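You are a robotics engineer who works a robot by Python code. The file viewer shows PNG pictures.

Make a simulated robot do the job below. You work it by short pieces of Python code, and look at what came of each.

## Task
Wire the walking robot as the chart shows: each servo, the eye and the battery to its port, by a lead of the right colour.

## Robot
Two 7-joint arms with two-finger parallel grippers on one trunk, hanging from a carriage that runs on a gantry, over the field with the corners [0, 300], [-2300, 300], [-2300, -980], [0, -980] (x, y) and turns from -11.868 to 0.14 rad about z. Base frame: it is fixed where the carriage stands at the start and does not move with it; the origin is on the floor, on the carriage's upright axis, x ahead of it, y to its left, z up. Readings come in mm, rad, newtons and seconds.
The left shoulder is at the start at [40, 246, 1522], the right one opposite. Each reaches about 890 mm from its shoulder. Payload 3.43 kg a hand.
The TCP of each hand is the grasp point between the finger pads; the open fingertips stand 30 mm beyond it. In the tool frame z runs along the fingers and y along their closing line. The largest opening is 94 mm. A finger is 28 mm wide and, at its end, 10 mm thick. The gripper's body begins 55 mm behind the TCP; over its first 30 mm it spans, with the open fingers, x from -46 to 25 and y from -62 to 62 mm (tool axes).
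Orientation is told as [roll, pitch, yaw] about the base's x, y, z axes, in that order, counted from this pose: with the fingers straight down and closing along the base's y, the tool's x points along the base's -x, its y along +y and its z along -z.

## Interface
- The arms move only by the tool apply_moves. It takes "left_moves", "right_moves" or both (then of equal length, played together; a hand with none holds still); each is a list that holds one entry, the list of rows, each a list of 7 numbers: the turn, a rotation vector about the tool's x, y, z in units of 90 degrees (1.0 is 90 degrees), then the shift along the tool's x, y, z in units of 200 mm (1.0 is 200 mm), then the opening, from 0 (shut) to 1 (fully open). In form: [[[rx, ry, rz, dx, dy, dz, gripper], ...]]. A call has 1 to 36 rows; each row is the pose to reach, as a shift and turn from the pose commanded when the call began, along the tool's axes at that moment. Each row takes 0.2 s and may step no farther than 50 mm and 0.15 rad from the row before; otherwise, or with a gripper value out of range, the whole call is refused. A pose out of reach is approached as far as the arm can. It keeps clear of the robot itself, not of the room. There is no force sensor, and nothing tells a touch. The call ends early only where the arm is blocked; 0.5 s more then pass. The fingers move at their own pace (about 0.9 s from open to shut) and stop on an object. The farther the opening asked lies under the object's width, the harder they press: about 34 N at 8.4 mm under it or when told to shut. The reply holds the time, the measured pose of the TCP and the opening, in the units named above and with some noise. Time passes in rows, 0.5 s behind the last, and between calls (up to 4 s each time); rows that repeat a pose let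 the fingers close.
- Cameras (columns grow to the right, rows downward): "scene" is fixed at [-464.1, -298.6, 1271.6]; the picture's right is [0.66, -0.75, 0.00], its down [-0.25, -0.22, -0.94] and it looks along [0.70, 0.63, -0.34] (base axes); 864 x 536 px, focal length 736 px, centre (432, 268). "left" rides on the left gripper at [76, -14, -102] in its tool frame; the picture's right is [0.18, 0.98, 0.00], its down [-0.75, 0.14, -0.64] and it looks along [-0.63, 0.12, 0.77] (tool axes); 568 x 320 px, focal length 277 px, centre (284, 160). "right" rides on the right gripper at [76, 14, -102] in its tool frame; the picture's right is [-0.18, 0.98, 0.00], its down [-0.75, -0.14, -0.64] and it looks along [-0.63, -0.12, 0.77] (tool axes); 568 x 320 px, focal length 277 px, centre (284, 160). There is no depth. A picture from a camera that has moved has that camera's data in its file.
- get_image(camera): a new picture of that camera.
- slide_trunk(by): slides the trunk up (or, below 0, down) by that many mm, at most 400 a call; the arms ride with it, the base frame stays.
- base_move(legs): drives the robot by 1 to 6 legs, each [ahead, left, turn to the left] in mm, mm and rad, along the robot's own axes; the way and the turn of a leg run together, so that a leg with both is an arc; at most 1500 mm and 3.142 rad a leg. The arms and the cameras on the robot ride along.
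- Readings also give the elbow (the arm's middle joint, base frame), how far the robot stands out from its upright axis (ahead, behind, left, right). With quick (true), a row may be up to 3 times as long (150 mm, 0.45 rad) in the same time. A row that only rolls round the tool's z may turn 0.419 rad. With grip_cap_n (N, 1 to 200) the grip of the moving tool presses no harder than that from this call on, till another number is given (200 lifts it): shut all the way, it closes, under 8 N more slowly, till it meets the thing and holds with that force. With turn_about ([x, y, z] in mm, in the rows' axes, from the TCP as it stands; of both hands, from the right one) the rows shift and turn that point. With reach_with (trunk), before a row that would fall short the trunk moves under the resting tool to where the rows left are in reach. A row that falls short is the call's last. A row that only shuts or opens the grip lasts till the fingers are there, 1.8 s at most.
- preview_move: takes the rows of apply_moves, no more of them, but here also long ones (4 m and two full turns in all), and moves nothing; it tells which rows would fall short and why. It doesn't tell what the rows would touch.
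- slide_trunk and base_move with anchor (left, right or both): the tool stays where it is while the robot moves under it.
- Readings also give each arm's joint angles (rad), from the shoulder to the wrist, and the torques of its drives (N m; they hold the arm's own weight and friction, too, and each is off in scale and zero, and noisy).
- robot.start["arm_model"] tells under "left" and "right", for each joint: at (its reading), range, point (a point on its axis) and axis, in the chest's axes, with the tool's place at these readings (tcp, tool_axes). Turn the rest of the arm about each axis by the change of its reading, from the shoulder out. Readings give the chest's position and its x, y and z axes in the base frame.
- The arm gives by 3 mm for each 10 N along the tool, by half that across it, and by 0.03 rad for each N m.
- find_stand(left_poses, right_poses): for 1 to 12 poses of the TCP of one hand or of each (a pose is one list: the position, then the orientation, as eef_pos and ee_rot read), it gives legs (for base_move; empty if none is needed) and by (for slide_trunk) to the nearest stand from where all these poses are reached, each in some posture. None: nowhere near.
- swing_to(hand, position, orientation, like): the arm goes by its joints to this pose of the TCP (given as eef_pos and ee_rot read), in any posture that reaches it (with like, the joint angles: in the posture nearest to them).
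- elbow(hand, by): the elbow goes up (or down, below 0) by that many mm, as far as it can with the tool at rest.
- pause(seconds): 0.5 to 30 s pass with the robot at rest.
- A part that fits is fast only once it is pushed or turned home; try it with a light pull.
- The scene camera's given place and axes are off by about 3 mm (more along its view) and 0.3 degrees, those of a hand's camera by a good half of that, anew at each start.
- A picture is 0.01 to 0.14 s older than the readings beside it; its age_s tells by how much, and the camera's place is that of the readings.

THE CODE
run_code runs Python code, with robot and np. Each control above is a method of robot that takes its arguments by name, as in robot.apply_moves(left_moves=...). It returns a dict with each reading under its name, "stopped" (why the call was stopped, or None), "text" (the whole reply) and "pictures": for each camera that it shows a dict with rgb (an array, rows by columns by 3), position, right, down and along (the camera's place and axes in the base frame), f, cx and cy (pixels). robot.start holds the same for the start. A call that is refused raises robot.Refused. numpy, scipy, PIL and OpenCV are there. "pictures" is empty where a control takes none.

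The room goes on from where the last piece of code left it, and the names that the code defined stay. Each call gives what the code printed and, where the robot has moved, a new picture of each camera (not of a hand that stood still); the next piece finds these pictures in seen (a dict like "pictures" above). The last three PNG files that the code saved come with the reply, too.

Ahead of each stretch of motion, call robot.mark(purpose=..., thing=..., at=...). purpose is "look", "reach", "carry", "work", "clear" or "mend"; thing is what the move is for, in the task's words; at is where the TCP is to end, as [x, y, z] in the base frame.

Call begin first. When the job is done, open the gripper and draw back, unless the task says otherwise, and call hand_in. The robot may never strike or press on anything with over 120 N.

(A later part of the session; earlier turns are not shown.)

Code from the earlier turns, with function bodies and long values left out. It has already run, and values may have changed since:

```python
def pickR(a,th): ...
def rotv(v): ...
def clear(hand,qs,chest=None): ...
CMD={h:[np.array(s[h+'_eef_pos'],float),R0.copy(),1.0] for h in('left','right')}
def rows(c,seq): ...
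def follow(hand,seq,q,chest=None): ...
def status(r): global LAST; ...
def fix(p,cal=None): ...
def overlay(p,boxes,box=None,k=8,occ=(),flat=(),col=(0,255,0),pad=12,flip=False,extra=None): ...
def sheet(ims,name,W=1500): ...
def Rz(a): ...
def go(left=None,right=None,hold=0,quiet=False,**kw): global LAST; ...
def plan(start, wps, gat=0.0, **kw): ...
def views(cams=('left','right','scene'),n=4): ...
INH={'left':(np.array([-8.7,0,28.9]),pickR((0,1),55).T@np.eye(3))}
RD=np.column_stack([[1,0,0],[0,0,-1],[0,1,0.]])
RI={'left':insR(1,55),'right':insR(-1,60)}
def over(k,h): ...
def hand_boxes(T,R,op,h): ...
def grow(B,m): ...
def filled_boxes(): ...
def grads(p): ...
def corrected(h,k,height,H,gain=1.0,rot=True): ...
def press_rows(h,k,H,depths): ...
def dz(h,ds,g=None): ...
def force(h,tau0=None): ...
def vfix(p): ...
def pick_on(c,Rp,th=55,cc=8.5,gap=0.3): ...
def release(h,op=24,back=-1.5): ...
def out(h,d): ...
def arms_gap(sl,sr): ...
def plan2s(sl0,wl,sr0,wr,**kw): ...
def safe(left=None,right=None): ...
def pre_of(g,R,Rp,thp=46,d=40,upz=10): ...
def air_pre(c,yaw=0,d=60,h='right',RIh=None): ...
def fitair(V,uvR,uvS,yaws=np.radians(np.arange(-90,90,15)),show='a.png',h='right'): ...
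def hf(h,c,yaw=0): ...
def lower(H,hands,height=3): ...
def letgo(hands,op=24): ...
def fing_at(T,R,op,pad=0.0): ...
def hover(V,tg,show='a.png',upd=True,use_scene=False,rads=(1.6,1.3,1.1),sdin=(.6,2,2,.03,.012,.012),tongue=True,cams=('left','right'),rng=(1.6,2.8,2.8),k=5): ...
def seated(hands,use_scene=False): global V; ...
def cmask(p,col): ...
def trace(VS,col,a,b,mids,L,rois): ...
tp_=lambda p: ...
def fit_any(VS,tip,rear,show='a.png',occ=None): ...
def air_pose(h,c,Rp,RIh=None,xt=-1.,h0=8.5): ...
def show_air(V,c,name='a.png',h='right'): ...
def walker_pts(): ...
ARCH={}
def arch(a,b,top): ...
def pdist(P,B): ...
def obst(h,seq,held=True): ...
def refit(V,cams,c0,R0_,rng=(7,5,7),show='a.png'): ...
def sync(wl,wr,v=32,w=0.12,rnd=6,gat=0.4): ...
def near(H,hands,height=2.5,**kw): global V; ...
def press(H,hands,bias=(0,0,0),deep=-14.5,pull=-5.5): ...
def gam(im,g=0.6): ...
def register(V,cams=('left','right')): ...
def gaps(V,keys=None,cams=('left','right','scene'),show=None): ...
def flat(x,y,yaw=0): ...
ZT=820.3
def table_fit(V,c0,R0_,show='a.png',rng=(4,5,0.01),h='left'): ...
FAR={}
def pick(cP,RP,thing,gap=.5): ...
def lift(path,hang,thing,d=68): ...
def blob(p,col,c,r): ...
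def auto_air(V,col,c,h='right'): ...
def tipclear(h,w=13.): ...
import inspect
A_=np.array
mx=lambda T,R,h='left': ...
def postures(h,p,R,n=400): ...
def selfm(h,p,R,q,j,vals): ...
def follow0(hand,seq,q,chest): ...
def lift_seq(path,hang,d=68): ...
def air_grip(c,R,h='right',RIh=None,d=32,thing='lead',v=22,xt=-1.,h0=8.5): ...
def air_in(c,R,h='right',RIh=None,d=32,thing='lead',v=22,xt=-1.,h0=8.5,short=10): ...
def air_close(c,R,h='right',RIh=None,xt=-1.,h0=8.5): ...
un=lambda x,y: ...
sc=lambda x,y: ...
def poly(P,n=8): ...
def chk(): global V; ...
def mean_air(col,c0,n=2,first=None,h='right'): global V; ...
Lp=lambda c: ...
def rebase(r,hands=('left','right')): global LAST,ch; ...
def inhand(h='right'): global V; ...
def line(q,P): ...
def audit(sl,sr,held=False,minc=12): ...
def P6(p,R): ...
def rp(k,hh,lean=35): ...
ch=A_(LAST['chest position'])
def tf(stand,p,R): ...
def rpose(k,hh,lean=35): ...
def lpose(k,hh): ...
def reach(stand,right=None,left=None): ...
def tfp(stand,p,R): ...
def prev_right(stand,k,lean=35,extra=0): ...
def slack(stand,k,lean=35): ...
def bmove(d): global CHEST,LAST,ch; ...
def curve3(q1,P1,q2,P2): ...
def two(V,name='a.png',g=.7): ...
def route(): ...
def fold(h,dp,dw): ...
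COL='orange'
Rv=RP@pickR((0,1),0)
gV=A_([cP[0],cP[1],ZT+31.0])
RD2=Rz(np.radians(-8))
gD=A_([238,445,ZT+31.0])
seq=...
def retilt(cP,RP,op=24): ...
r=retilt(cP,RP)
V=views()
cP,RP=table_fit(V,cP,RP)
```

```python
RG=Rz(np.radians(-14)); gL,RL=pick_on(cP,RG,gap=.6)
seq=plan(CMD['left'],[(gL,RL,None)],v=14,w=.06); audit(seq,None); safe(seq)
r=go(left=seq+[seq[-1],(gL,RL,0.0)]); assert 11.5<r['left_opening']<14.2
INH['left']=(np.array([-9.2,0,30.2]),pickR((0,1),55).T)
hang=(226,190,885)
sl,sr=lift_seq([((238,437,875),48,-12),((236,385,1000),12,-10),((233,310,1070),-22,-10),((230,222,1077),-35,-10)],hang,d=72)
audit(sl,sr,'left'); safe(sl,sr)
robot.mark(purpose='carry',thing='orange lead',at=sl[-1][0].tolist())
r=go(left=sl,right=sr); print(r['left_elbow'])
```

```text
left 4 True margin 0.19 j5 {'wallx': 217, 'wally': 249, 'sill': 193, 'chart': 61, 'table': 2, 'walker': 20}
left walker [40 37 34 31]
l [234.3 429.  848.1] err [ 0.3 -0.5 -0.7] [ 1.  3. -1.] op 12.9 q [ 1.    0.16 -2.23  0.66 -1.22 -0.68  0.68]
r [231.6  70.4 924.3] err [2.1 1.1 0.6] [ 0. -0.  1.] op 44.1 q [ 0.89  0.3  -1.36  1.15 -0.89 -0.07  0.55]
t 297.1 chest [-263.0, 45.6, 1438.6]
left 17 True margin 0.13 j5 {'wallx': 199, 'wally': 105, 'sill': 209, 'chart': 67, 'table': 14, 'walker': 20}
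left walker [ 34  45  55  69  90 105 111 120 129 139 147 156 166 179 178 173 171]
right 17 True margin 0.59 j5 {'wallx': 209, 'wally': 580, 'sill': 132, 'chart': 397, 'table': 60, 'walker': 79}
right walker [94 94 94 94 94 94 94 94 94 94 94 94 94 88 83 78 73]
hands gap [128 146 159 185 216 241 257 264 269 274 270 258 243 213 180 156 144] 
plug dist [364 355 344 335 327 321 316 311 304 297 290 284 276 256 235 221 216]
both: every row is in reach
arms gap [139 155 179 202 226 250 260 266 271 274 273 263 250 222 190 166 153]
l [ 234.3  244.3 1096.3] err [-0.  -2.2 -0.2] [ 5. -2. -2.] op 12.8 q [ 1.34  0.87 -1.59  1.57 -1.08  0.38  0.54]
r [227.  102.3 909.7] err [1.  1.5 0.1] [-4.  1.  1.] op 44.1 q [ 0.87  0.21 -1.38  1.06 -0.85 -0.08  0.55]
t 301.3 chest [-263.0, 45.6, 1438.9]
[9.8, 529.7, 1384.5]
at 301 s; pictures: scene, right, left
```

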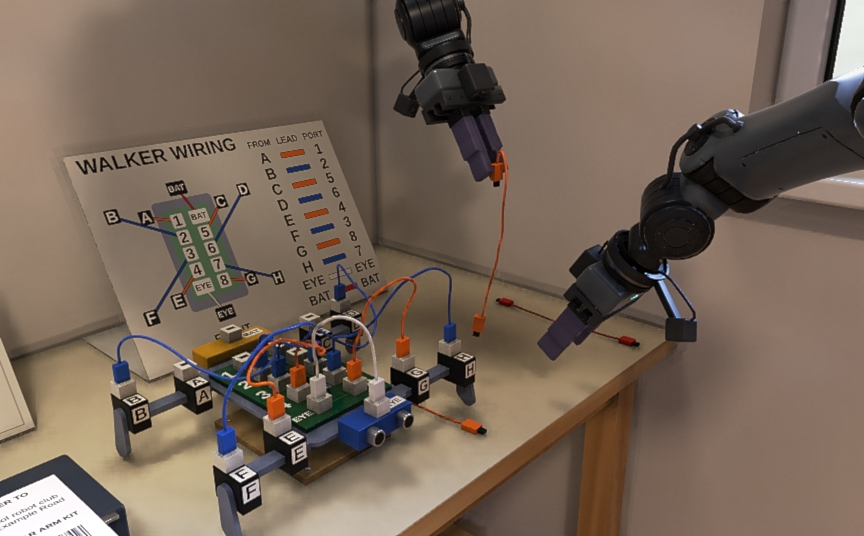

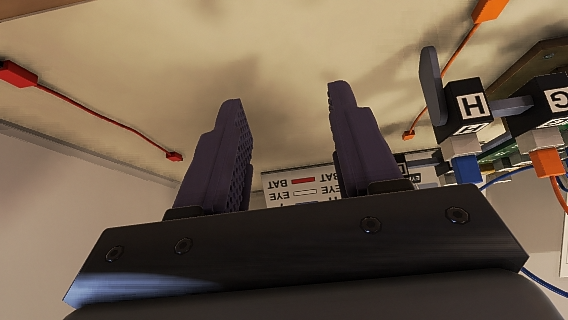

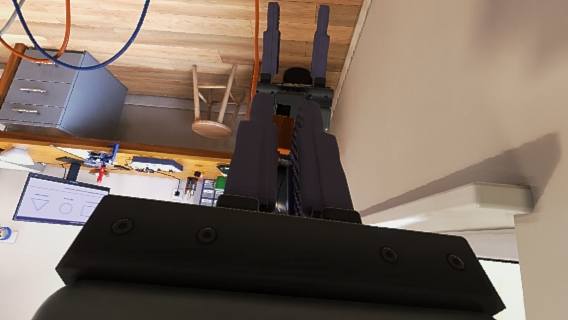

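```python
robot.pause(seconds=3.0)
V=views(); show_air(V,hang,'b.png'); print([blob(V[c],'orange',A_(hang),r_) for c,r_ in(('right',110),('scene',55))])
try: cA,RA=auto_air(V,'orange',A_(hang))
except Exception as e: print(repr(e))
```

```text
right crop (184,30) k3.5; scene crop 460 273 k6 at x=704
[[array([322.08, 152.99])], [array([506.06, 302.83]), array([505.61, 329.09])]]
[210.01 186.17 890.88] [array([ 0. , -0.2]), array([-0. , -0.1])]
  fit [(89, 0.2), (46, 0.33)] sd [0.1  0.07 0.11] [0.6 1.  0.5]
start yaw -45.0 plug [209.87 187.64 890.56] yaw -38.6 axis [ 0.01  0.02 -1.  ]
at 306 s; pictures: scene, b.png, a.png
```

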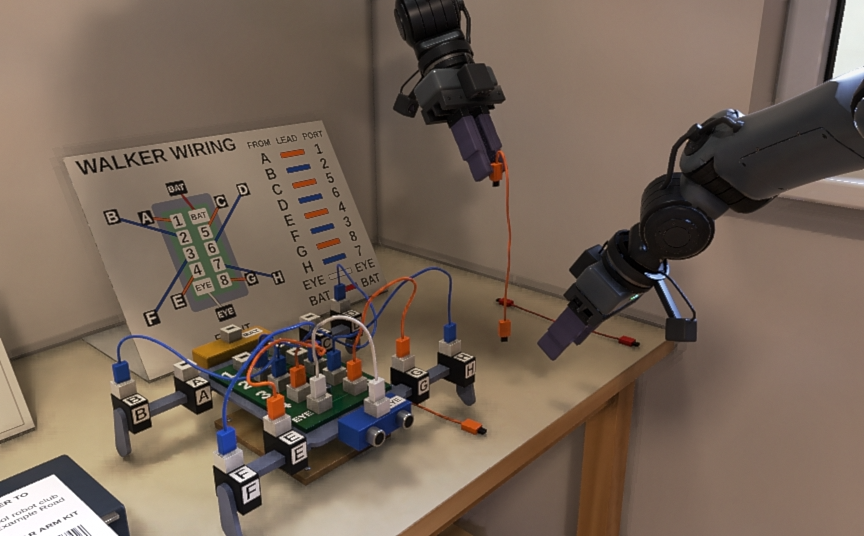

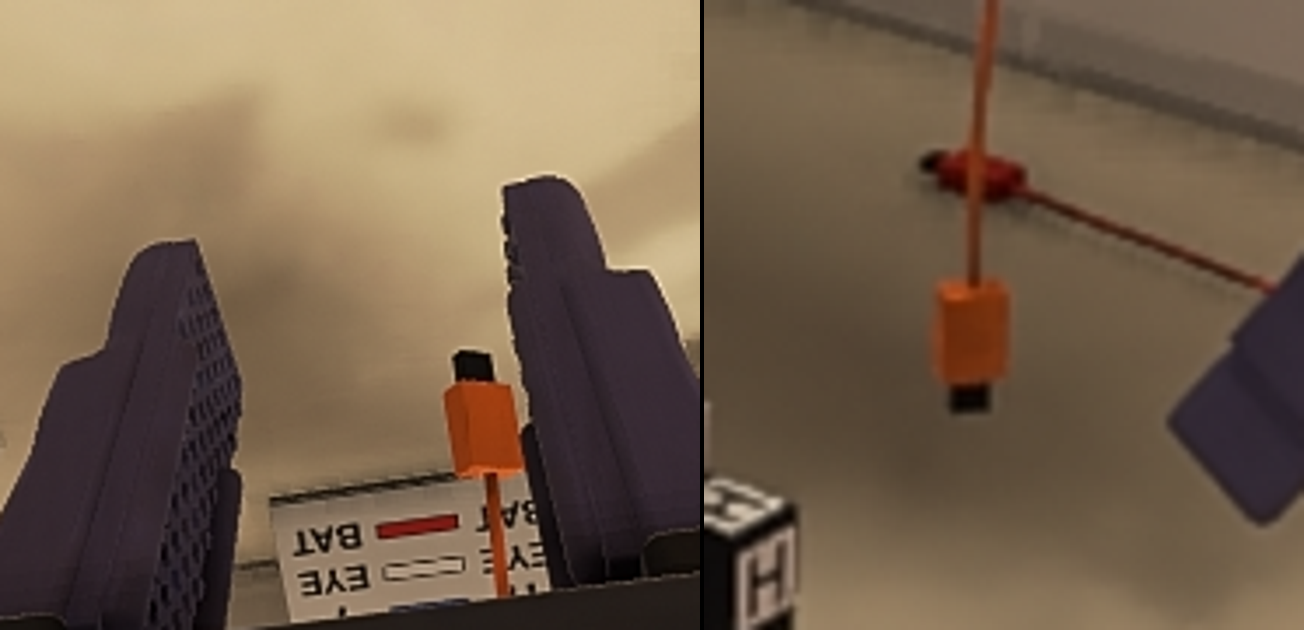

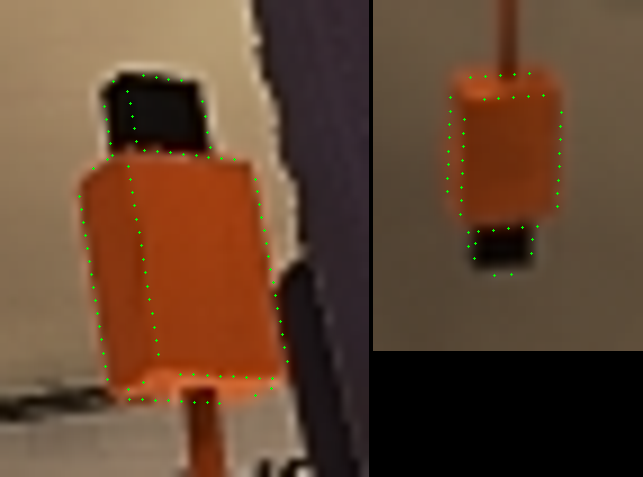

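```python
RAm=Rz(np.radians(-36))@RD
p,Rg=air_pose('right',cA,RAm,None,-1.,10); hz=Rg[:,2]*[1,1,0]; hz/=np.linalg.norm(hz)
seq=plan(CMD['right'],[(p-hz*40,Rg,None),(p-hz*18,Rg,None),(p,Rg,None)],v=22,rnd=3); audit(None,seq); safe(right=seq)
for n,C in ARCH.items(): print(n,round(min(pdist(C,hand_boxes(a,b,44,'right')) for a,b,_ in seq)),end=' ')
```

```text
right 9 True margin 0.56 j2 {'wallx': 218, 'wally': 509, 'sill': 145, 'chart': 328, 'table': 60, 'walker': 20}
right walker [69 62 54 42 30 18 27 35 33]
white 141 E4 202 F3 189 G8 83 H7 33 D6 118 B2 229
at 306 s; pictures: scene
```

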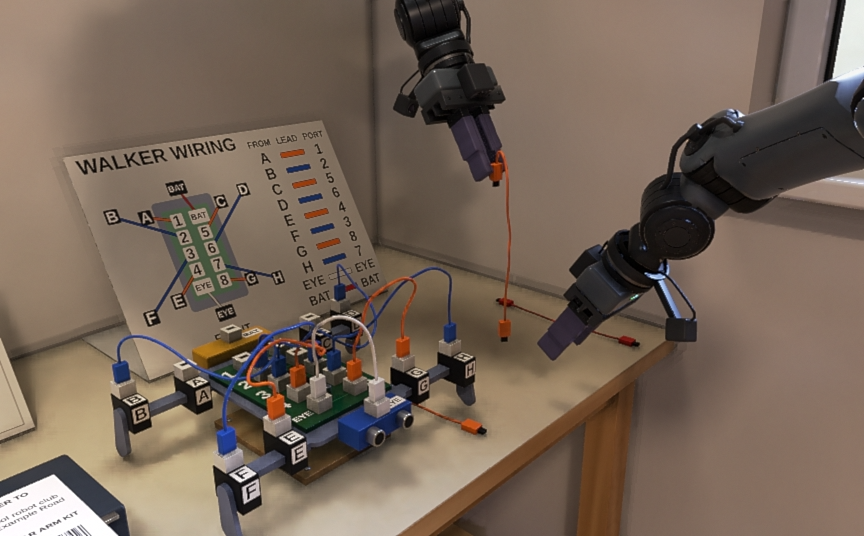

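```python
r=air_in(cA,RAm,thing='orange lead',short=20,d=40,h0=10)
V=views(); cA2,RA2=auto_air(V,'orange',cA); print(cA2-cA)
```

```text
right 8 True margin 0.62 j2 {'wallx': 218, 'wally': 525, 'sill': 145, 'chart': 344, 'table': 60, 'walker': 22}
right walker [69 62 54 43 31 20 22 26]
l [ 233.2  244.5 1096.2] err [-1.1 -2.  -0.3] [ 5. -2. -2.] op 12.8 q [ 1.34  0.87 -1.59  1.57 -1.07  0.38  0.54]
r [189.5 159.  916.1] err [2.  2.1 1.5] [-2.  2. -2.] op 44.1 q [ 0.64  0.2  -1.32  1.37 -0.49 -0.68  0.96]
t 308.6 chest [-261.8, 43.5, 1441.5]
[206.75 180.45 894.02] [array([ 0.2, -2.1]), array([ 0.2, -1. ])]
  fit [(79, 0.42), (26, 0.38)] sd [0.4  0.23 0.26] [0.6 0.6 0.8]
start yaw 15.0 plug [211.71 185.26 893.57] yaw 13.2 axis [-0.04 -0.06 -1.  ]
[ 1.83 -2.38  3.01]
at 309 s; pictures: scene, right, a.png
```

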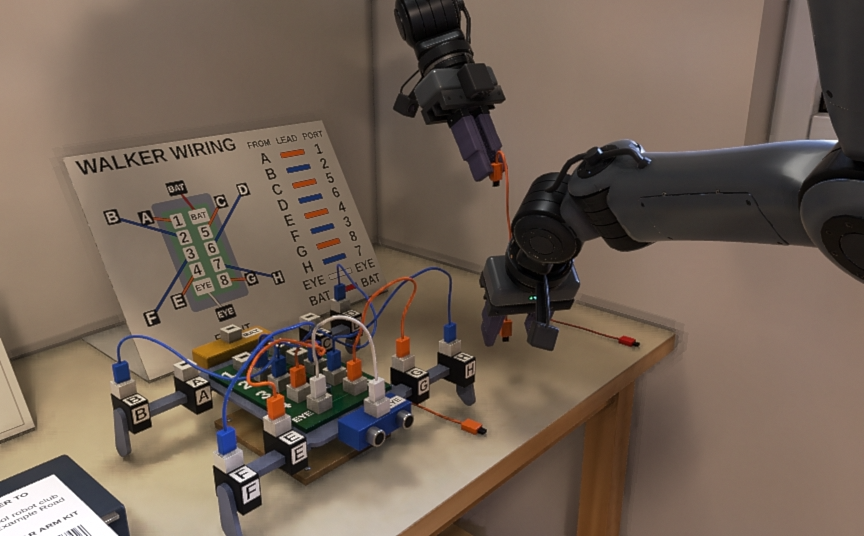

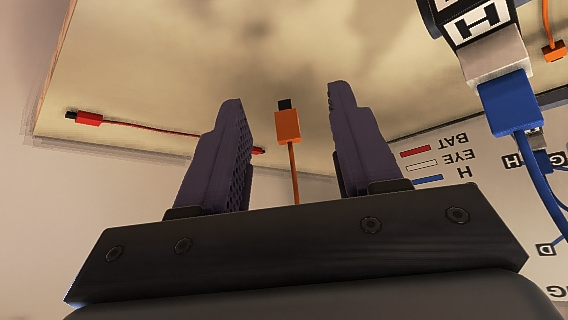

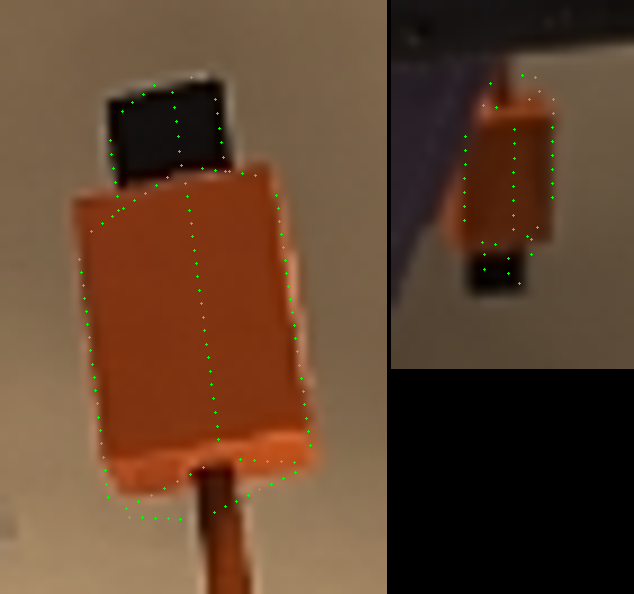

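```python
cA2,RA2=refit(V,['right','scene'],cA,RA,rng=(5,3,3)); print(np.degrees(np.arctan2(RA2[1,0],RA2[0,0])))
```

```text
fit [(119, 0.23), (37, 0.43)] sd [0.04 0.18 0.4 ] [0.6 0.6 0.2]
shift [ 2.82 -0.09  3.12] turn [ 0.63 -0.93 -0.68] at [214.02 188.32 890.72]
-37.6837535158769
at 309 s; pictures: a.png
```

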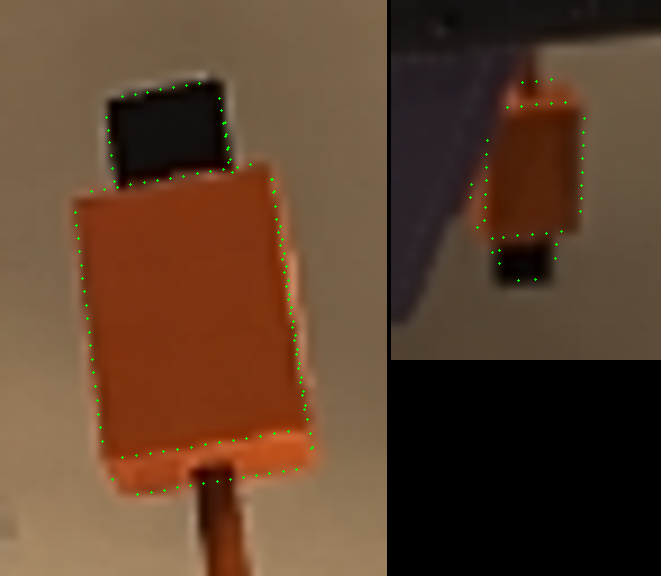

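```python
fold('right',[1.3,1.3,.6],[0,0,0])
r=air_close(cA2,Rz(np.radians(-37.5))@RD,h0=10); assert 11.5<r['right_opening']<14.2
inhand()
```

```text
l [ 233.4  244.8 1096.3] err [-0.9 -1.7 -0.2] [ 5. -2. -2.] op 12.8 q [ 1.34  0.87 -1.59  1.57 -1.07  0.38  0.54]
r [202.4 175.8 913.7] err [-0.6  1.8 -1. ] [ 1. -2.  2.] op 12.7 q [ 0.65  0.14 -1.31  1.29 -0.48 -0.67  0.95]
t 310.8 chest [-261.7, 43.6, 1441.5]
  fit [(83, 0.23), (20, 0.56)] sd [0.09 0.28 0.58] [0.6 1.  0.3]
shift [-0.67  1.04 -2.45] turn [ 2.63  2.22 -1.21] at [210.72 187.76 889.67]
right in tool [ 1.9  0.  28. ] finger over the socket top when home: 2.3 lowest 2.3 at -8.3
at 311 s; pictures: scene, right, a.png
```

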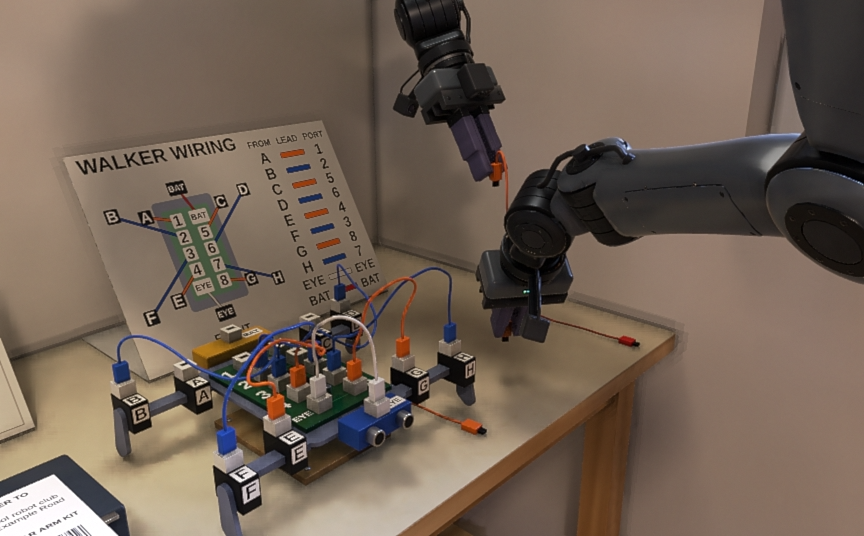

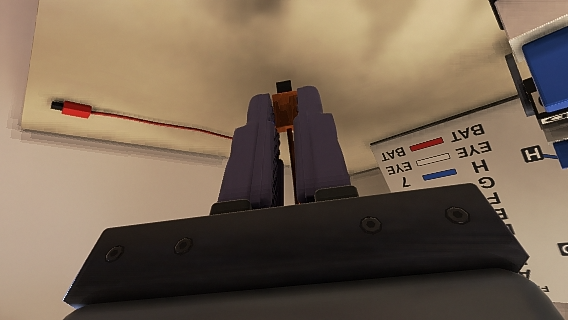

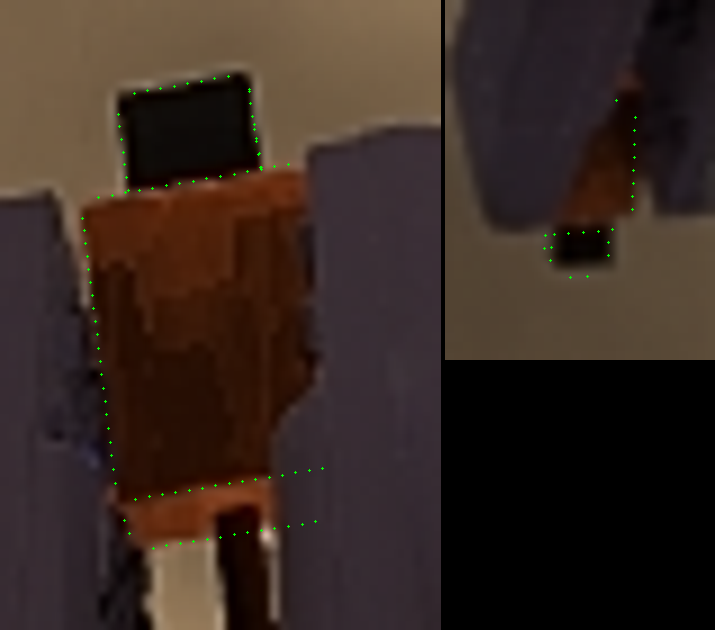

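```python
tg={'left':'1','right':'A'}
wl=[hf('left',(245,275,1064),-.1),hf('left',(235,335,1018)),hf('left',(60,350,1003)),hf('left',(-48,350,975)),hf('left',over('1',22))]
wr=[hf('right',(210,215,968),-.3),hf('right',(168,298,1010)),hf('right',(-8,322,1006)),hf('right',(-114,354,983)),hf('right',over('A',22))]
sl,sr=sync(wl,wr,v=34,rnd=5); audit(sl,sr,True)
print(robot.preview_move(left_moves=[rows(CMD['left'],sl+[hf('left',over('1',d))[:2]+(0.,) for d in(2,-8,-16)])],right_moves=[rows(CMD['right'],sr+[hf('right',over('A',d)+[0,3,0])[:2]+(0.,) for d in(2,-8,-16)])])['text'])
```

```text
left 18 True margin 0.41 j4 {'wallx': 190, 'wally': 19, 'sill': 226, 'chart': 69, 'table': 110, 'walker': 17}
left walker [172 175 180 183 166 147 127 102  81  70  66  64  72  69  60  42  30  24]
right 18 True margin 0.15 j2 {'wallx': 243, 'wally': 331, 'sill': 176, 'chart': 191, 'table': 74, 'walker': 29}
right walker [ 38  54  67  77  84  98 110  96  91  92  84  76  68  60  59  49  31  24]
right F3 [196 203 211 216 214 209 201 179 153 129 105  84  64  45  32  26  22  19]
right B2 [233 237 244 252 248 235 218 189 159 129 102  77  58  48  52  32  23  16]
hands gap [79 72 67 70 68 47 39 38 38 37 37 37 36 31 27 22 18 16] 
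plug dist [181 163 142 121  99  83  77  76  75  75  74  73  71  69  67  65  64  63]
both: every row is in reach
arms gap [90 83 79 75 70 61 55 54 53 52 51 50 47 42 37 27 19 15]
every row is in reach
at 311 s; pictures: scene
```

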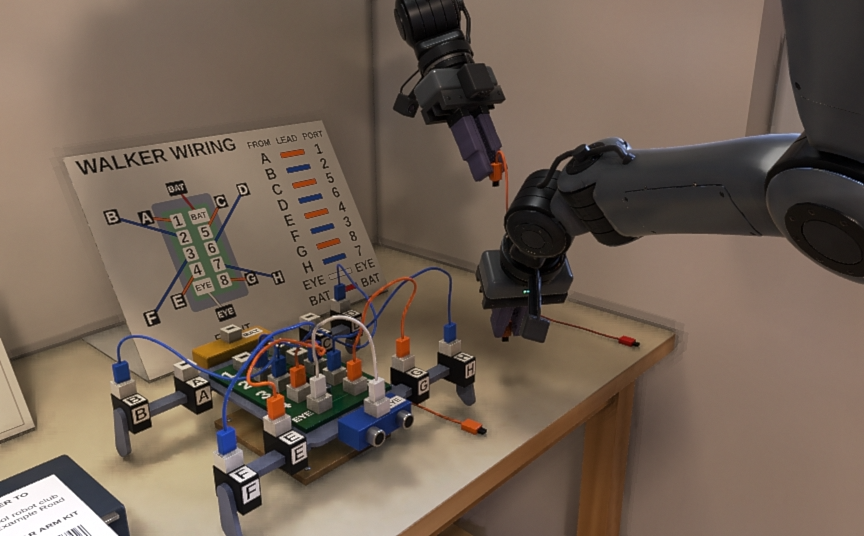

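```python
safe(sl,sr)
robot.mark(purpose='carry',thing='orange lead to 1 and A',at=sl[-1][0].tolist())
r=go(left=sl,right=sr); print(r['left_elbow'],[l for l in LAST['text'].split('\n') if 'reach' in l])
```

```text
l [-57.4 371.1 959.9] err [0.8 0.1 0.5] [-1. -2. -0.] op 12.8 q [ 0.75  1.54 -1.76  2.06 -0.45  0.16  0.27]
r [-117.2  351.3  973.8] err [-0.1  0.6  1.2] [-1.  2.  2.] op 12.7 q [ 0.61 -0.26 -1.65  1.42 -0.77 -0.8   1.04]
t 314.9 chest [-262.8, 43.2, 1440.4]
[-200.0, 629.2, 1405.6] []
at 315 s; pictures: scene, right, left
```

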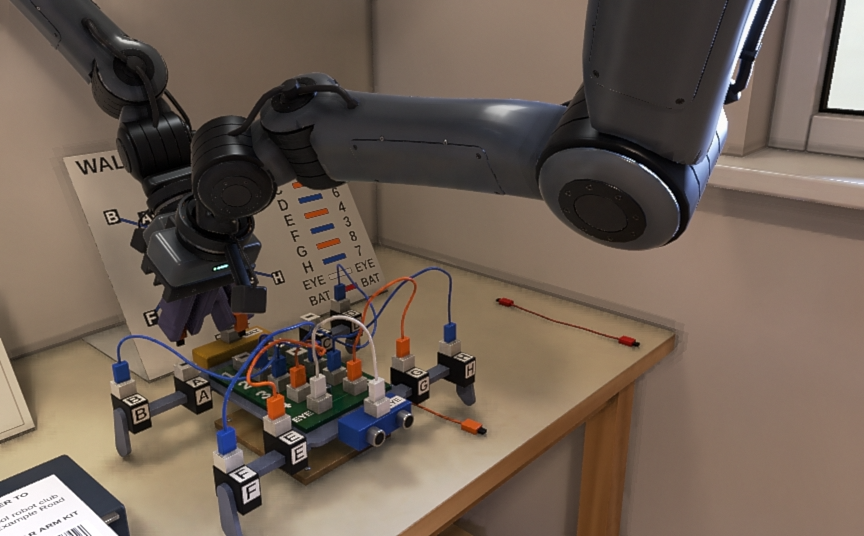

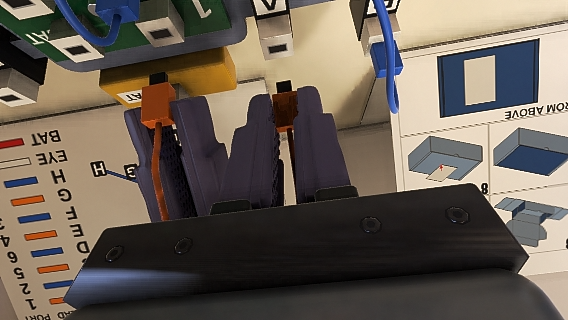

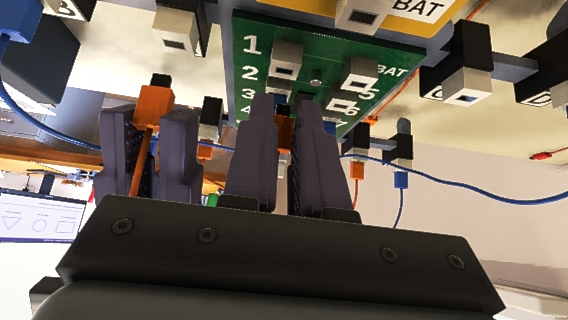

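```python
V=views(); H=hover(V,tg,sdin=(.6,2,2,.05,.012,.012),rng=(1.6,3.2,3.6)); tipclear('left'); tipclear('right')
```

```text
fit [(1205, 0.33), (982, 0.31)] d [array([ 0.4,  1.8,  0.8, -1.2, -1.6,  2.6]), array([ 0.4,  1.7, -1. , -3.5, -1. , -1.4])]
left 1 tip-slot [ 1.91  2.15 24.47] tilt [-0.1 -1.  -0.9] inhand change [ 0.28 -1.1   0.38] [ 0.1  1.1 -0.8] sd [0.04 0.04 0.06]
right A tip-slot [-0.51  3.55 21.17] tilt [-1.5  0.7  1.6] inhand change [-0.55  1.    1.79] [-1.2 -1.5  0.6] sd [0.04 0.04 0.08]
left in tool [-9.5  0.3 29.1] finger over the socket top when home: 2.5 lowest -3.8 at 17.9
right in tool [ 0.9  0.5 29.9] finger over the socket top when home: 4.2 lowest 3.1 at -10.0
at 315 s; pictures: a.png
```

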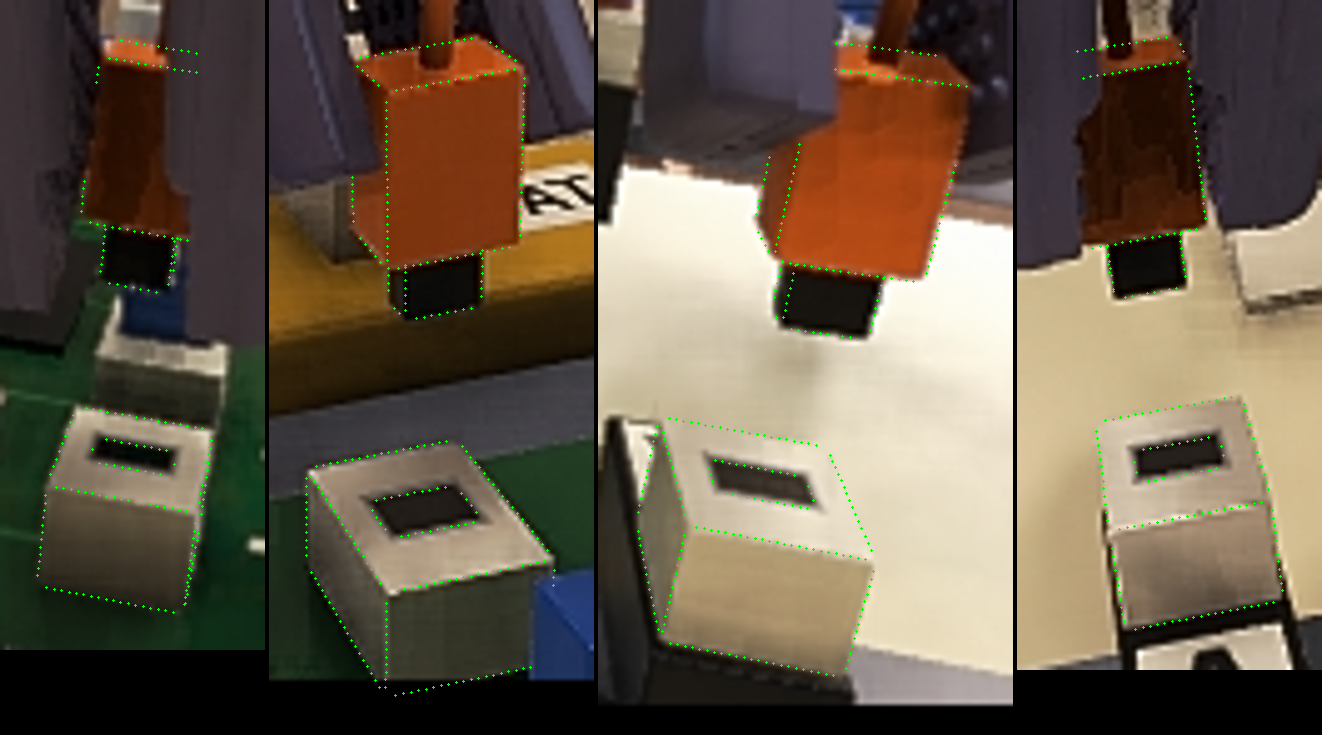

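```python
safe(**{h:[(*corrected(h,tg[h],hh,H),0.0) for hh in(12,2.5,-6,-15)] for h in tg})
H=near(H,['left','right'])
```

```text
l [-59.  366.9 939.1] err [ 0.8 -1.9  1.6] [ 1. -4.  2.] op 12.8 q [ 0.72  1.48 -1.78  2.01 -0.41  0.15  0.28]
r [-117.5  346.5  954.1] err [-0.   0.5  0.6] [ 3. -2.  1.] op 12.7 q [ 0.6  -0.22 -1.72  1.42 -0.63 -0.78  0.99]
t 316.5 chest [-262.8, 43.2, 1440.4]
  fit [(772, 0.41), (1137, 0.33)] d [array([  0.5,   5.1,  -3.3, -13.8,   2.3,  -3.3]), array([ 0.7,  1.4, -1.2, -5.3, -0.1, -1.8])]
left 1 tip-slot [ 0.07  0.14 -0.26] tilt [-1.   1.1 -0.9] inhand change [ 0.44  0.09 -0.71] [-0.5  0.5  1.1] sd [0.05 0.04 0.07]
right A tip-slot [0.72 0.21 1.42] tilt [-0.1 -0.6 -0.1] inhand change [-0.01  0.27  0.58] [-0.2 -0.1 -0.3] sd [0.04 0.05 0.1 ]
at 317 s; pictures: scene, right, left, a.png
```

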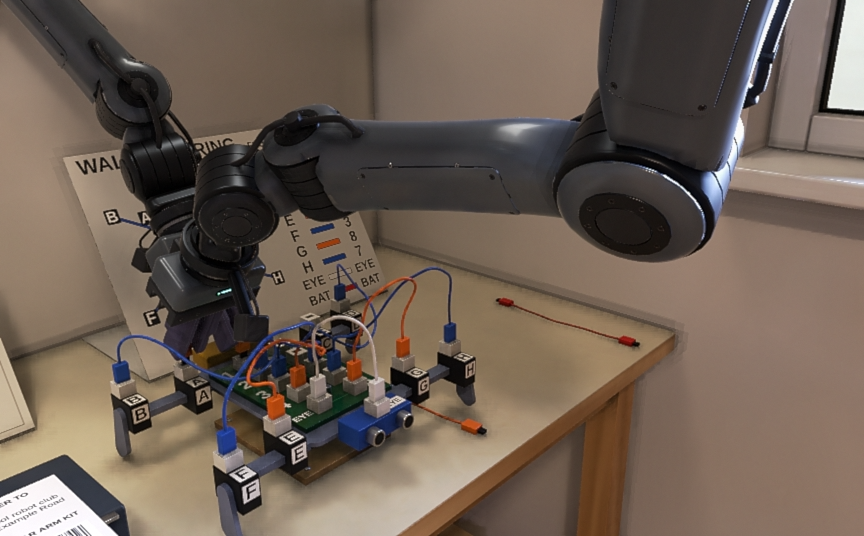

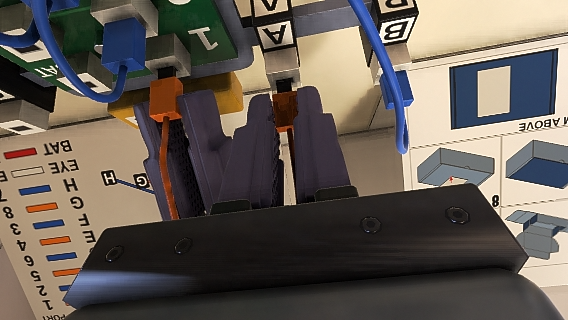

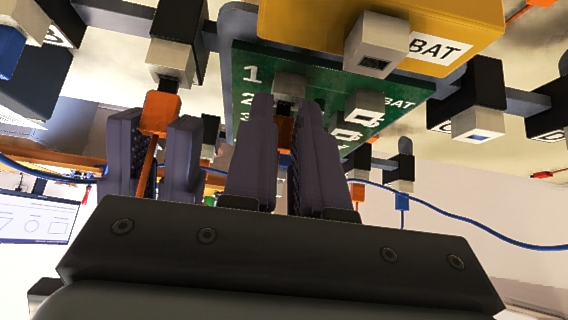

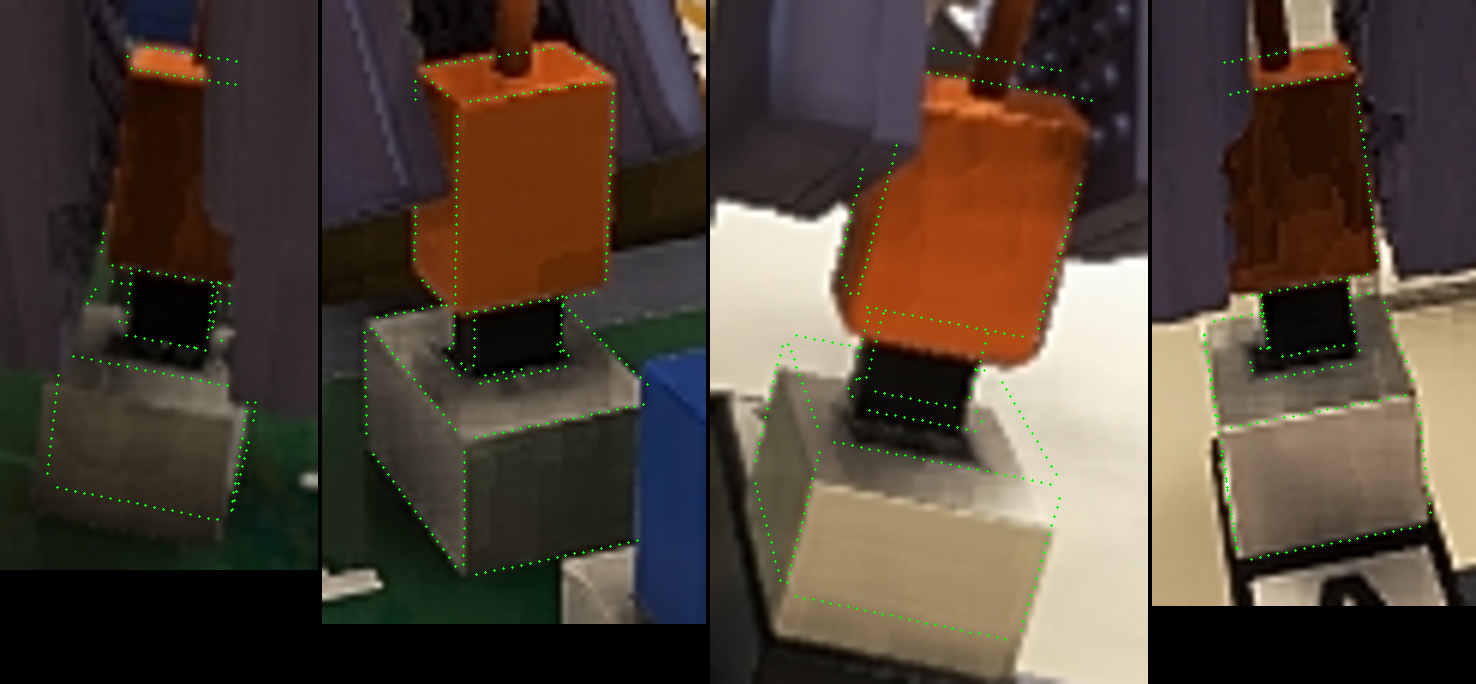

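```python
print({h:(V[h]['Tc']-V[h]['T']).round(1) for h in('left','right')})
V=views(); print({h:(V[h]['Tc']-V[h]['T']).round(1) for h in('left','right')})
src=inspect.getsource(hover)
src=src.replace("for h in tg: P.add('x'+h,np.zeros(6),sdin)","for h in (d0 or {}): P.v['d'+h][:3]=P.m['d'+h][:3]=d0[h]\n    for h in tg: P.add('x'+h,np.zeros(6),sdin)").replace("k=5):","k=5,d0=None):")
exec(src); HOVER_SRC=src
H=hover(V,tg,sdin=(.6,1,1,.03,.02,.02),rng=(.8,1.6,1.6),k=6,upd=False,d0={'left':[.3,1.5,0]})
```

```text
{'left': array([ 0.6,  3.2, -3.3]), 'right': array([-1.8, -1.3, -0.6])}
{'left': array([ 0.6,  3.2, -3.3]), 'right': array([-1.8, -1.3, -0.6])}
  fit [(1324, 0.35), (1148, 0.32)] d [array([-0.5,  2. , -1.4, -0.8,  0.2,  1.8]), array([ 0.7,  1.4, -1.2, -5.1,  0.1, -1.6])]
left 1 tip-slot [-0.96 -1.7   1.36] tilt [ 0.4  0.2 -0.8] inhand change [-0.51 -0.03  0.62] [ 0.7  0.2 -0.8] sd [0.04 0.04 0.06]
right A tip-slot [ 0.67 -0.37  1.77] tilt [-0.  -0.5  0.1] inhand change [-0.04 -0.31 -0.56] [ 0.  -0.1  0. ] sd [0.04 0.03 0.07]
at 317 s; pictures: a.png
```

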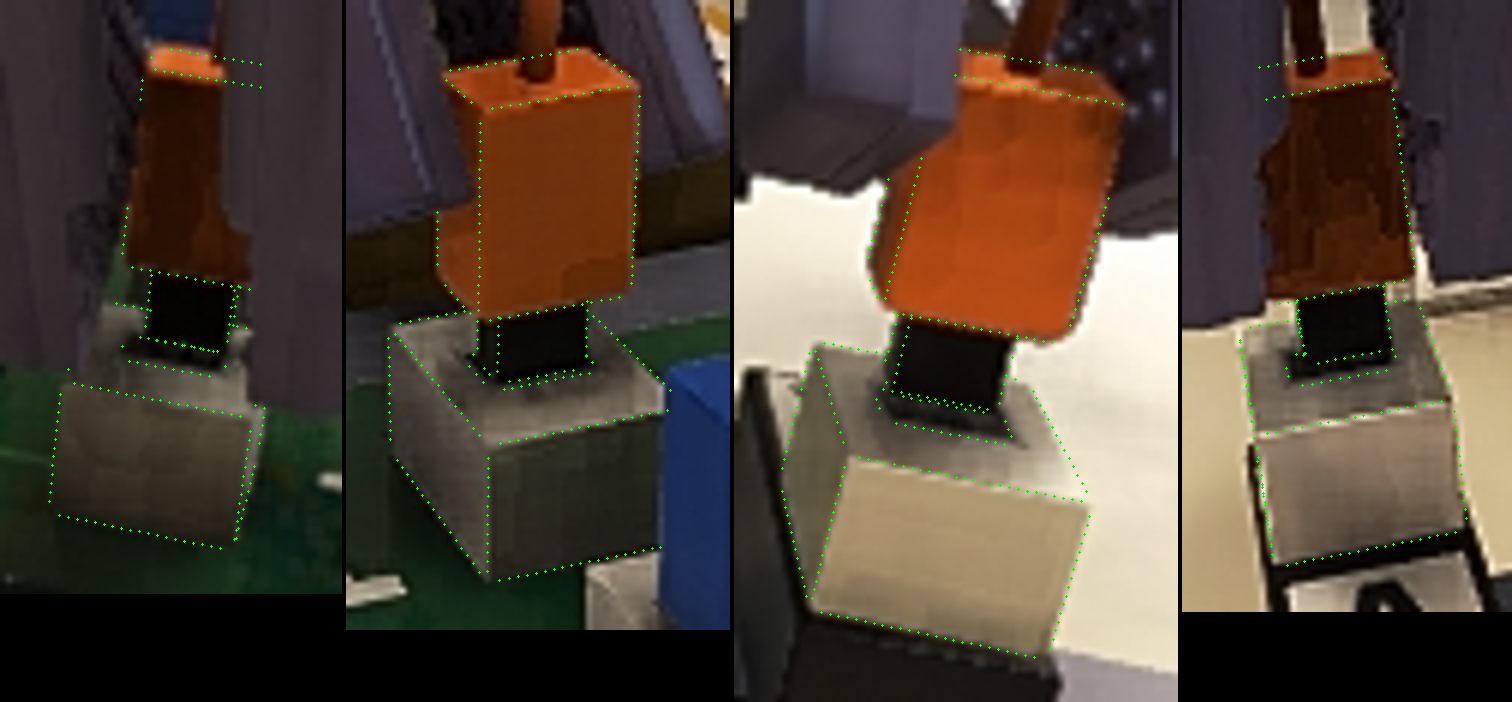

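```python
H=hover(V,tg,sdin=(.6,1,1,.03,.02,.02),rng=(.8,1.6,1.6),k=6,upd=True,d0={'left':[-.3,1.8,-1]},show=None)
PRESS_SRC='''def press(H,hands,bias=(0,0,0),deep=-14.5,pull=-6.3):
    z0={h:LAST[h+'_eef_pos'][2] for h in hands}; h0={h:H[h][2][2] for h in hands}
    est=lambda h:round(float(h0[h]+LAST[h+'_eef_pos'][2]-z0[h]),1)
    base={h:corrected(h,tg[h],0,H,rot=False) for h in hands}
    lean={h:-CMD[h][1][:,2]*[1,1,0]/np.linalg.norm(CMD[h][1][:2,2]) for h in hands}
    mk=lambda ds,s=0.3:{h:[(base[h][0]+[0,0,min(d,h0[h])]+lean[h]*s+bias,base[h][1],CMD[h][2]) for d in ds] for h in hands}
    tq={h:np.array(LAST[h+'_joint torques']) for h in hands}; F=lambda:[round(float(force(h,tq[h])[2]),1) for h in hands]
    safe(**mk([-3,-9,deep],0.7))
    robot.mark(purpose='work',thing='%s lead into %s'%(COL,' and '.join(tg[h] for h in hands)),at=(base[hands[0]][0]+[0,0,-8]).tolist())
    go(**mk([1.5,0.6,-1.2,-3,-5,-6]),quiet=True); e={h:est(h) for h in hands}; print('entered (cmd -6)',e,F())
    if max(e.values())>-2.0: status(LAST); print('NOT ENTERED'); return False
    go(**mk([-9,-12,deep,deep],0.7),quiet=True); e1={h:est(h) for h in hands}; print('pressed',e1,F())
    robot.mark(purpose='work',thing='%s lead: light pull'%COL,at=(base[hands[0]][0]+[0,0,-6]).tolist())
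    go(**mk([-9,pull,pull]),quiet=True); e2={h:est(h) for h in hands}; print('pulled (cmd %.1f)'%pull,e2,F())
    return True
'''
exec(PRESS_SRC)
ok=press(H,['left','right']); print(ok,[l for l in LAST['text'].split('\n') if 'reach' in l])
if ok: chk()
```

```text
fit [(1324, 0.35), (1148, 0.32)] d [array([-0.5,  2. , -1.4, -0.8,  0.2,  1.8]), array([ 0.7,  1.4, -1.2, -5.1,  0.1, -1.6])]
left 1 tip-slot [-0.96 -1.7   1.36] tilt [ 0.4  0.2 -0.8] inhand change [-0.51 -0.03  0.62] [ 0.7  0.2 -0.8] sd [0.04 0.04 0.06]
right A tip-slot [ 0.67 -0.37  1.77] tilt [-0.  -0.5  0.1] inhand change [-0.04 -0.31 -0.56] [ 0.  -0.1  0. ] sd [0.04 0.03 0.07]
entered (cmd -6) {'left': -5.1, 'right': -5.0} [-7.9, -1.1]
pressed {'left': -9.6, 'right': -7.9} [-21.5, -6.2]
pulled (cmd -6.3) {'left': -9.1, 'right': -7.8} [7.9, 3.5]
True []
1 gap ['l 0.28(0.07)', 'r 0.09(0.09)', 's 0.21(0.20)']
A gap ['l 0.20(0.06)', 'r 0.30(0.08)']
at 320 s; pictures: scene, right, left, a.png
```

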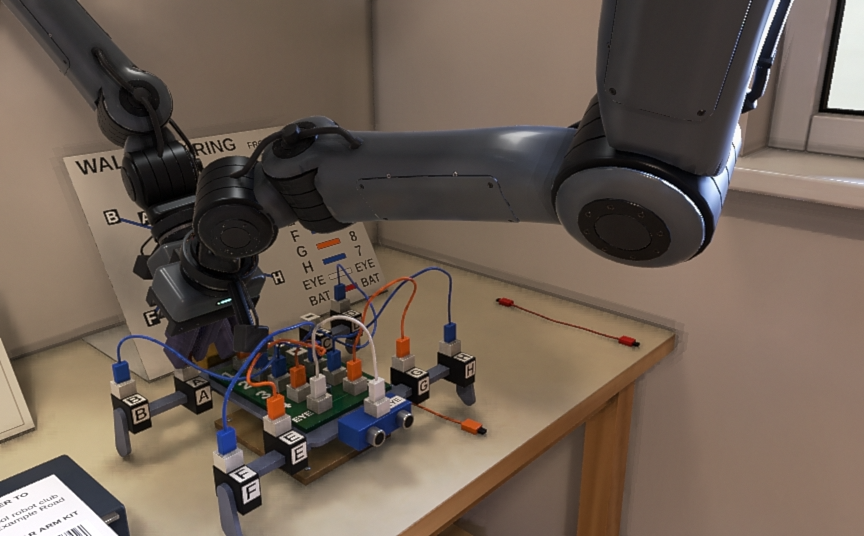

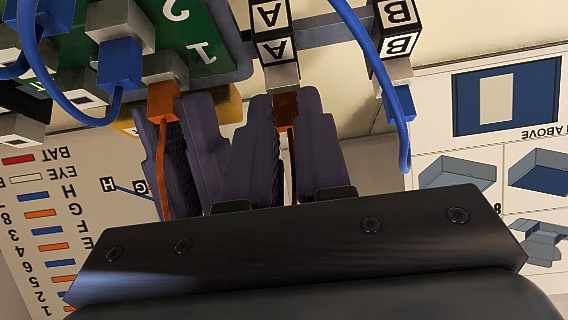

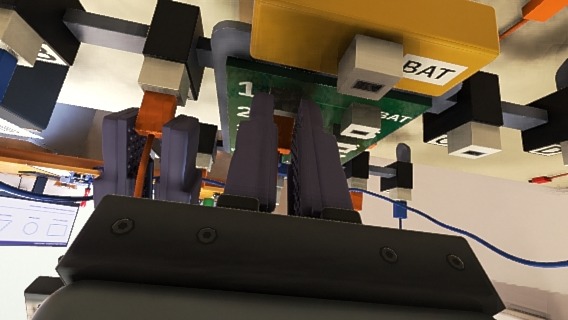

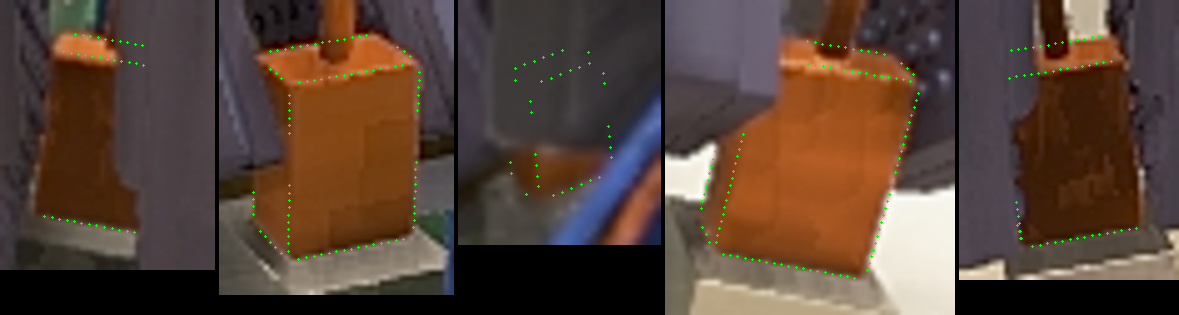

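```python
def route(): return sync([out('left',62)],[(CMD['right'][0]+[0,-28,58],CMD['right'][1],None)],v=24)
sl,sr=route(); audit(sl,sr); safe(sl,sr)
letgo(['left','right'],op=23)
sl,sr=route(); safe(sl,sr)
r=go(left=sl,right=sr); print(r['left_elbow'])
```

```text
left 5 True margin 0.45 j4 {'wallx': 497, 'wally': 17, 'sill': 526, 'chart': 49, 'table': 87, 'walker': -6}
left walker [ 0 14 25 35 40]
right 5 True margin 0.21 j2 {'wallx': 478, 'wally': 339, 'sill': 393, 'chart': 189, 'table': 103, 'walker': 10}
right walker [ 1 17 36 50 56]
right E4 [18 33 51 60 64]
right F3 [ 0  1  4 10 16]
right B2 [ 6 11 14 23 28]
hands gap [19 23 32 42 47] 
plug dist [62 62 68 75 79]
both: every row is in reach
arms gap [29 36 48 58 62]
l [-57.4 405.8 977.7] err [ 1.  -0.5 -1.3] [-3.  2.  3.] op 22.7 q [ 0.89  1.62 -1.84  2.05 -0.53  0.24  0.26]
r [-117.   316.7 1002.4] err [ 1.2 -1.3  0.6] [ 3. -1.  0.] op 23.2 q [ 0.61 -0.14 -1.61  1.64 -0.83 -0.89  1.11]
t 322.0 chest [-263.2, 45.6, 1441.1]
[-220.5, 631.3, 1426.4]
at 322 s; pictures: scene, right, left
```

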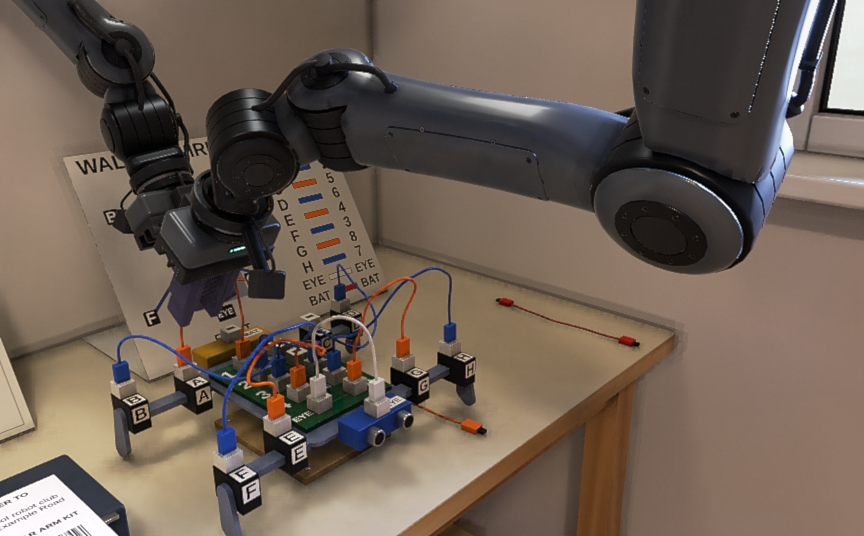

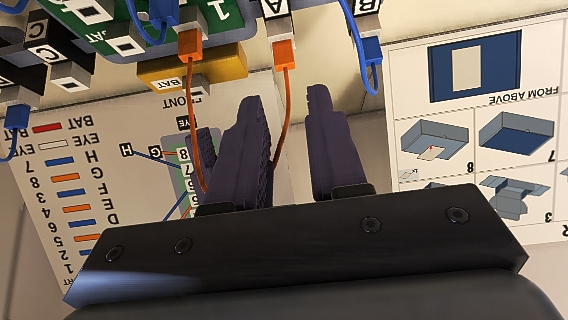

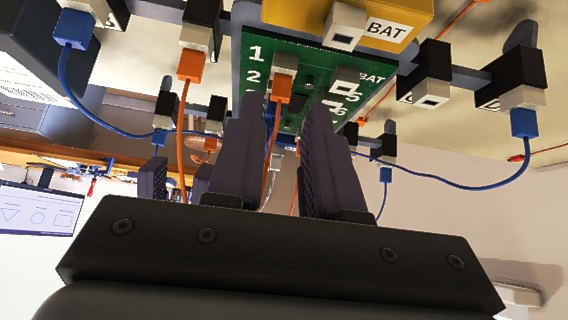

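```python
ARCH['A1']=arch('1','A',1022)
def back_grip(c,Rp,lam=24,cc=10,gap=.7):
    R=Rp@pickR((0,1),-lam); return c+Rp@A_([0,cc,-3.55+gap])-R@A_([13,0,30.]),R
cP,RP=FAR['on1f']; gB,RB=back_grip(cP+[-1.5,0,0],RP); preB=gB+[0,16,42]
wl=[(A_([-40,428,990.]),RI['left'],None),(A_([50,432,975.]),pickR((0,1),-28),None),(preB,RB,None)]
wr=[(A_([-112,285,1045.]),RI['right'],None),(A_([0,262,1068.]),RI['right'],None),(A_([135,255,1062.]),RI['right'],None),(A_([215,150,1000.]),RI['right'],None),(A_([222,75,925.]),RI['right'],44)]
sl=plan(CMD['left'],wl,v=22); sr=plan(CMD['right'],wr,v=40,gat=.4); print(len(sl),len(sr)); sl=sl+[sl[-1]]*(len(sr)-len(sl)); audit(sl,sr); safe(sl,sr)
s2=[(preB+(gB-preB)*u,RB,23/94) for u in np.linspace(0,1,5)]+[(gB+[x,19,2],RB,13/94) for x in(0,20,40,60,160)]
obst('left',s2,False); print(clear('left',follow('left',s2,follow('left',sl,LAST['left_joint angles'],ch)[0][-1],ch)[0],ch))
print([round(float(((p+R@[76,-14,-102])-[0,515,822])@[0,-.87,.493])) for p,R,g in s2])
```

```text
11 16
left 16 True margin 0.48 j4 {'wallx': 366, 'wally': 16, 'sill': 459, 'chart': 16, 'table': 45, 'walker': -18}
left walker [41 42 43 42 44 39 28 23 14 15 14 14 14 14 14 14]
right 16 True margin 0.28 j2 {'wallx': 217, 'wally': 372, 'sill': 135, 'chart': 247, 'table': 75, 'walker': 71}
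right walker [ 67  85  99 107 112 116 117 114  99  79  70  74  79  78  81  85]
hands gap [ 58  88 113 128 133 133 132 137 154 179 207 238 269 288 302 309] 
plug dist [ 92 118 135 145 154 163 174 192 216 239 261 283 303 321 335 342]
both: every row is in reach
arms gap [ 77 104 121 129 134 138 138 145 165 191 220 250 278 303 322 330]
left walker [14  5  5  5  3 20 19 17 18 66]
left D6 [38 30 24 20 18 34 32 31 29 83]
{'wallx': 206, 'wally': 47, 'sill': 389, 'chart': -6, 'table': 3, 'walker': -24}
[54, 53, 51, 49, 48, 32, 32, 32, 32, 32]
at 322 s; pictures: scene
```

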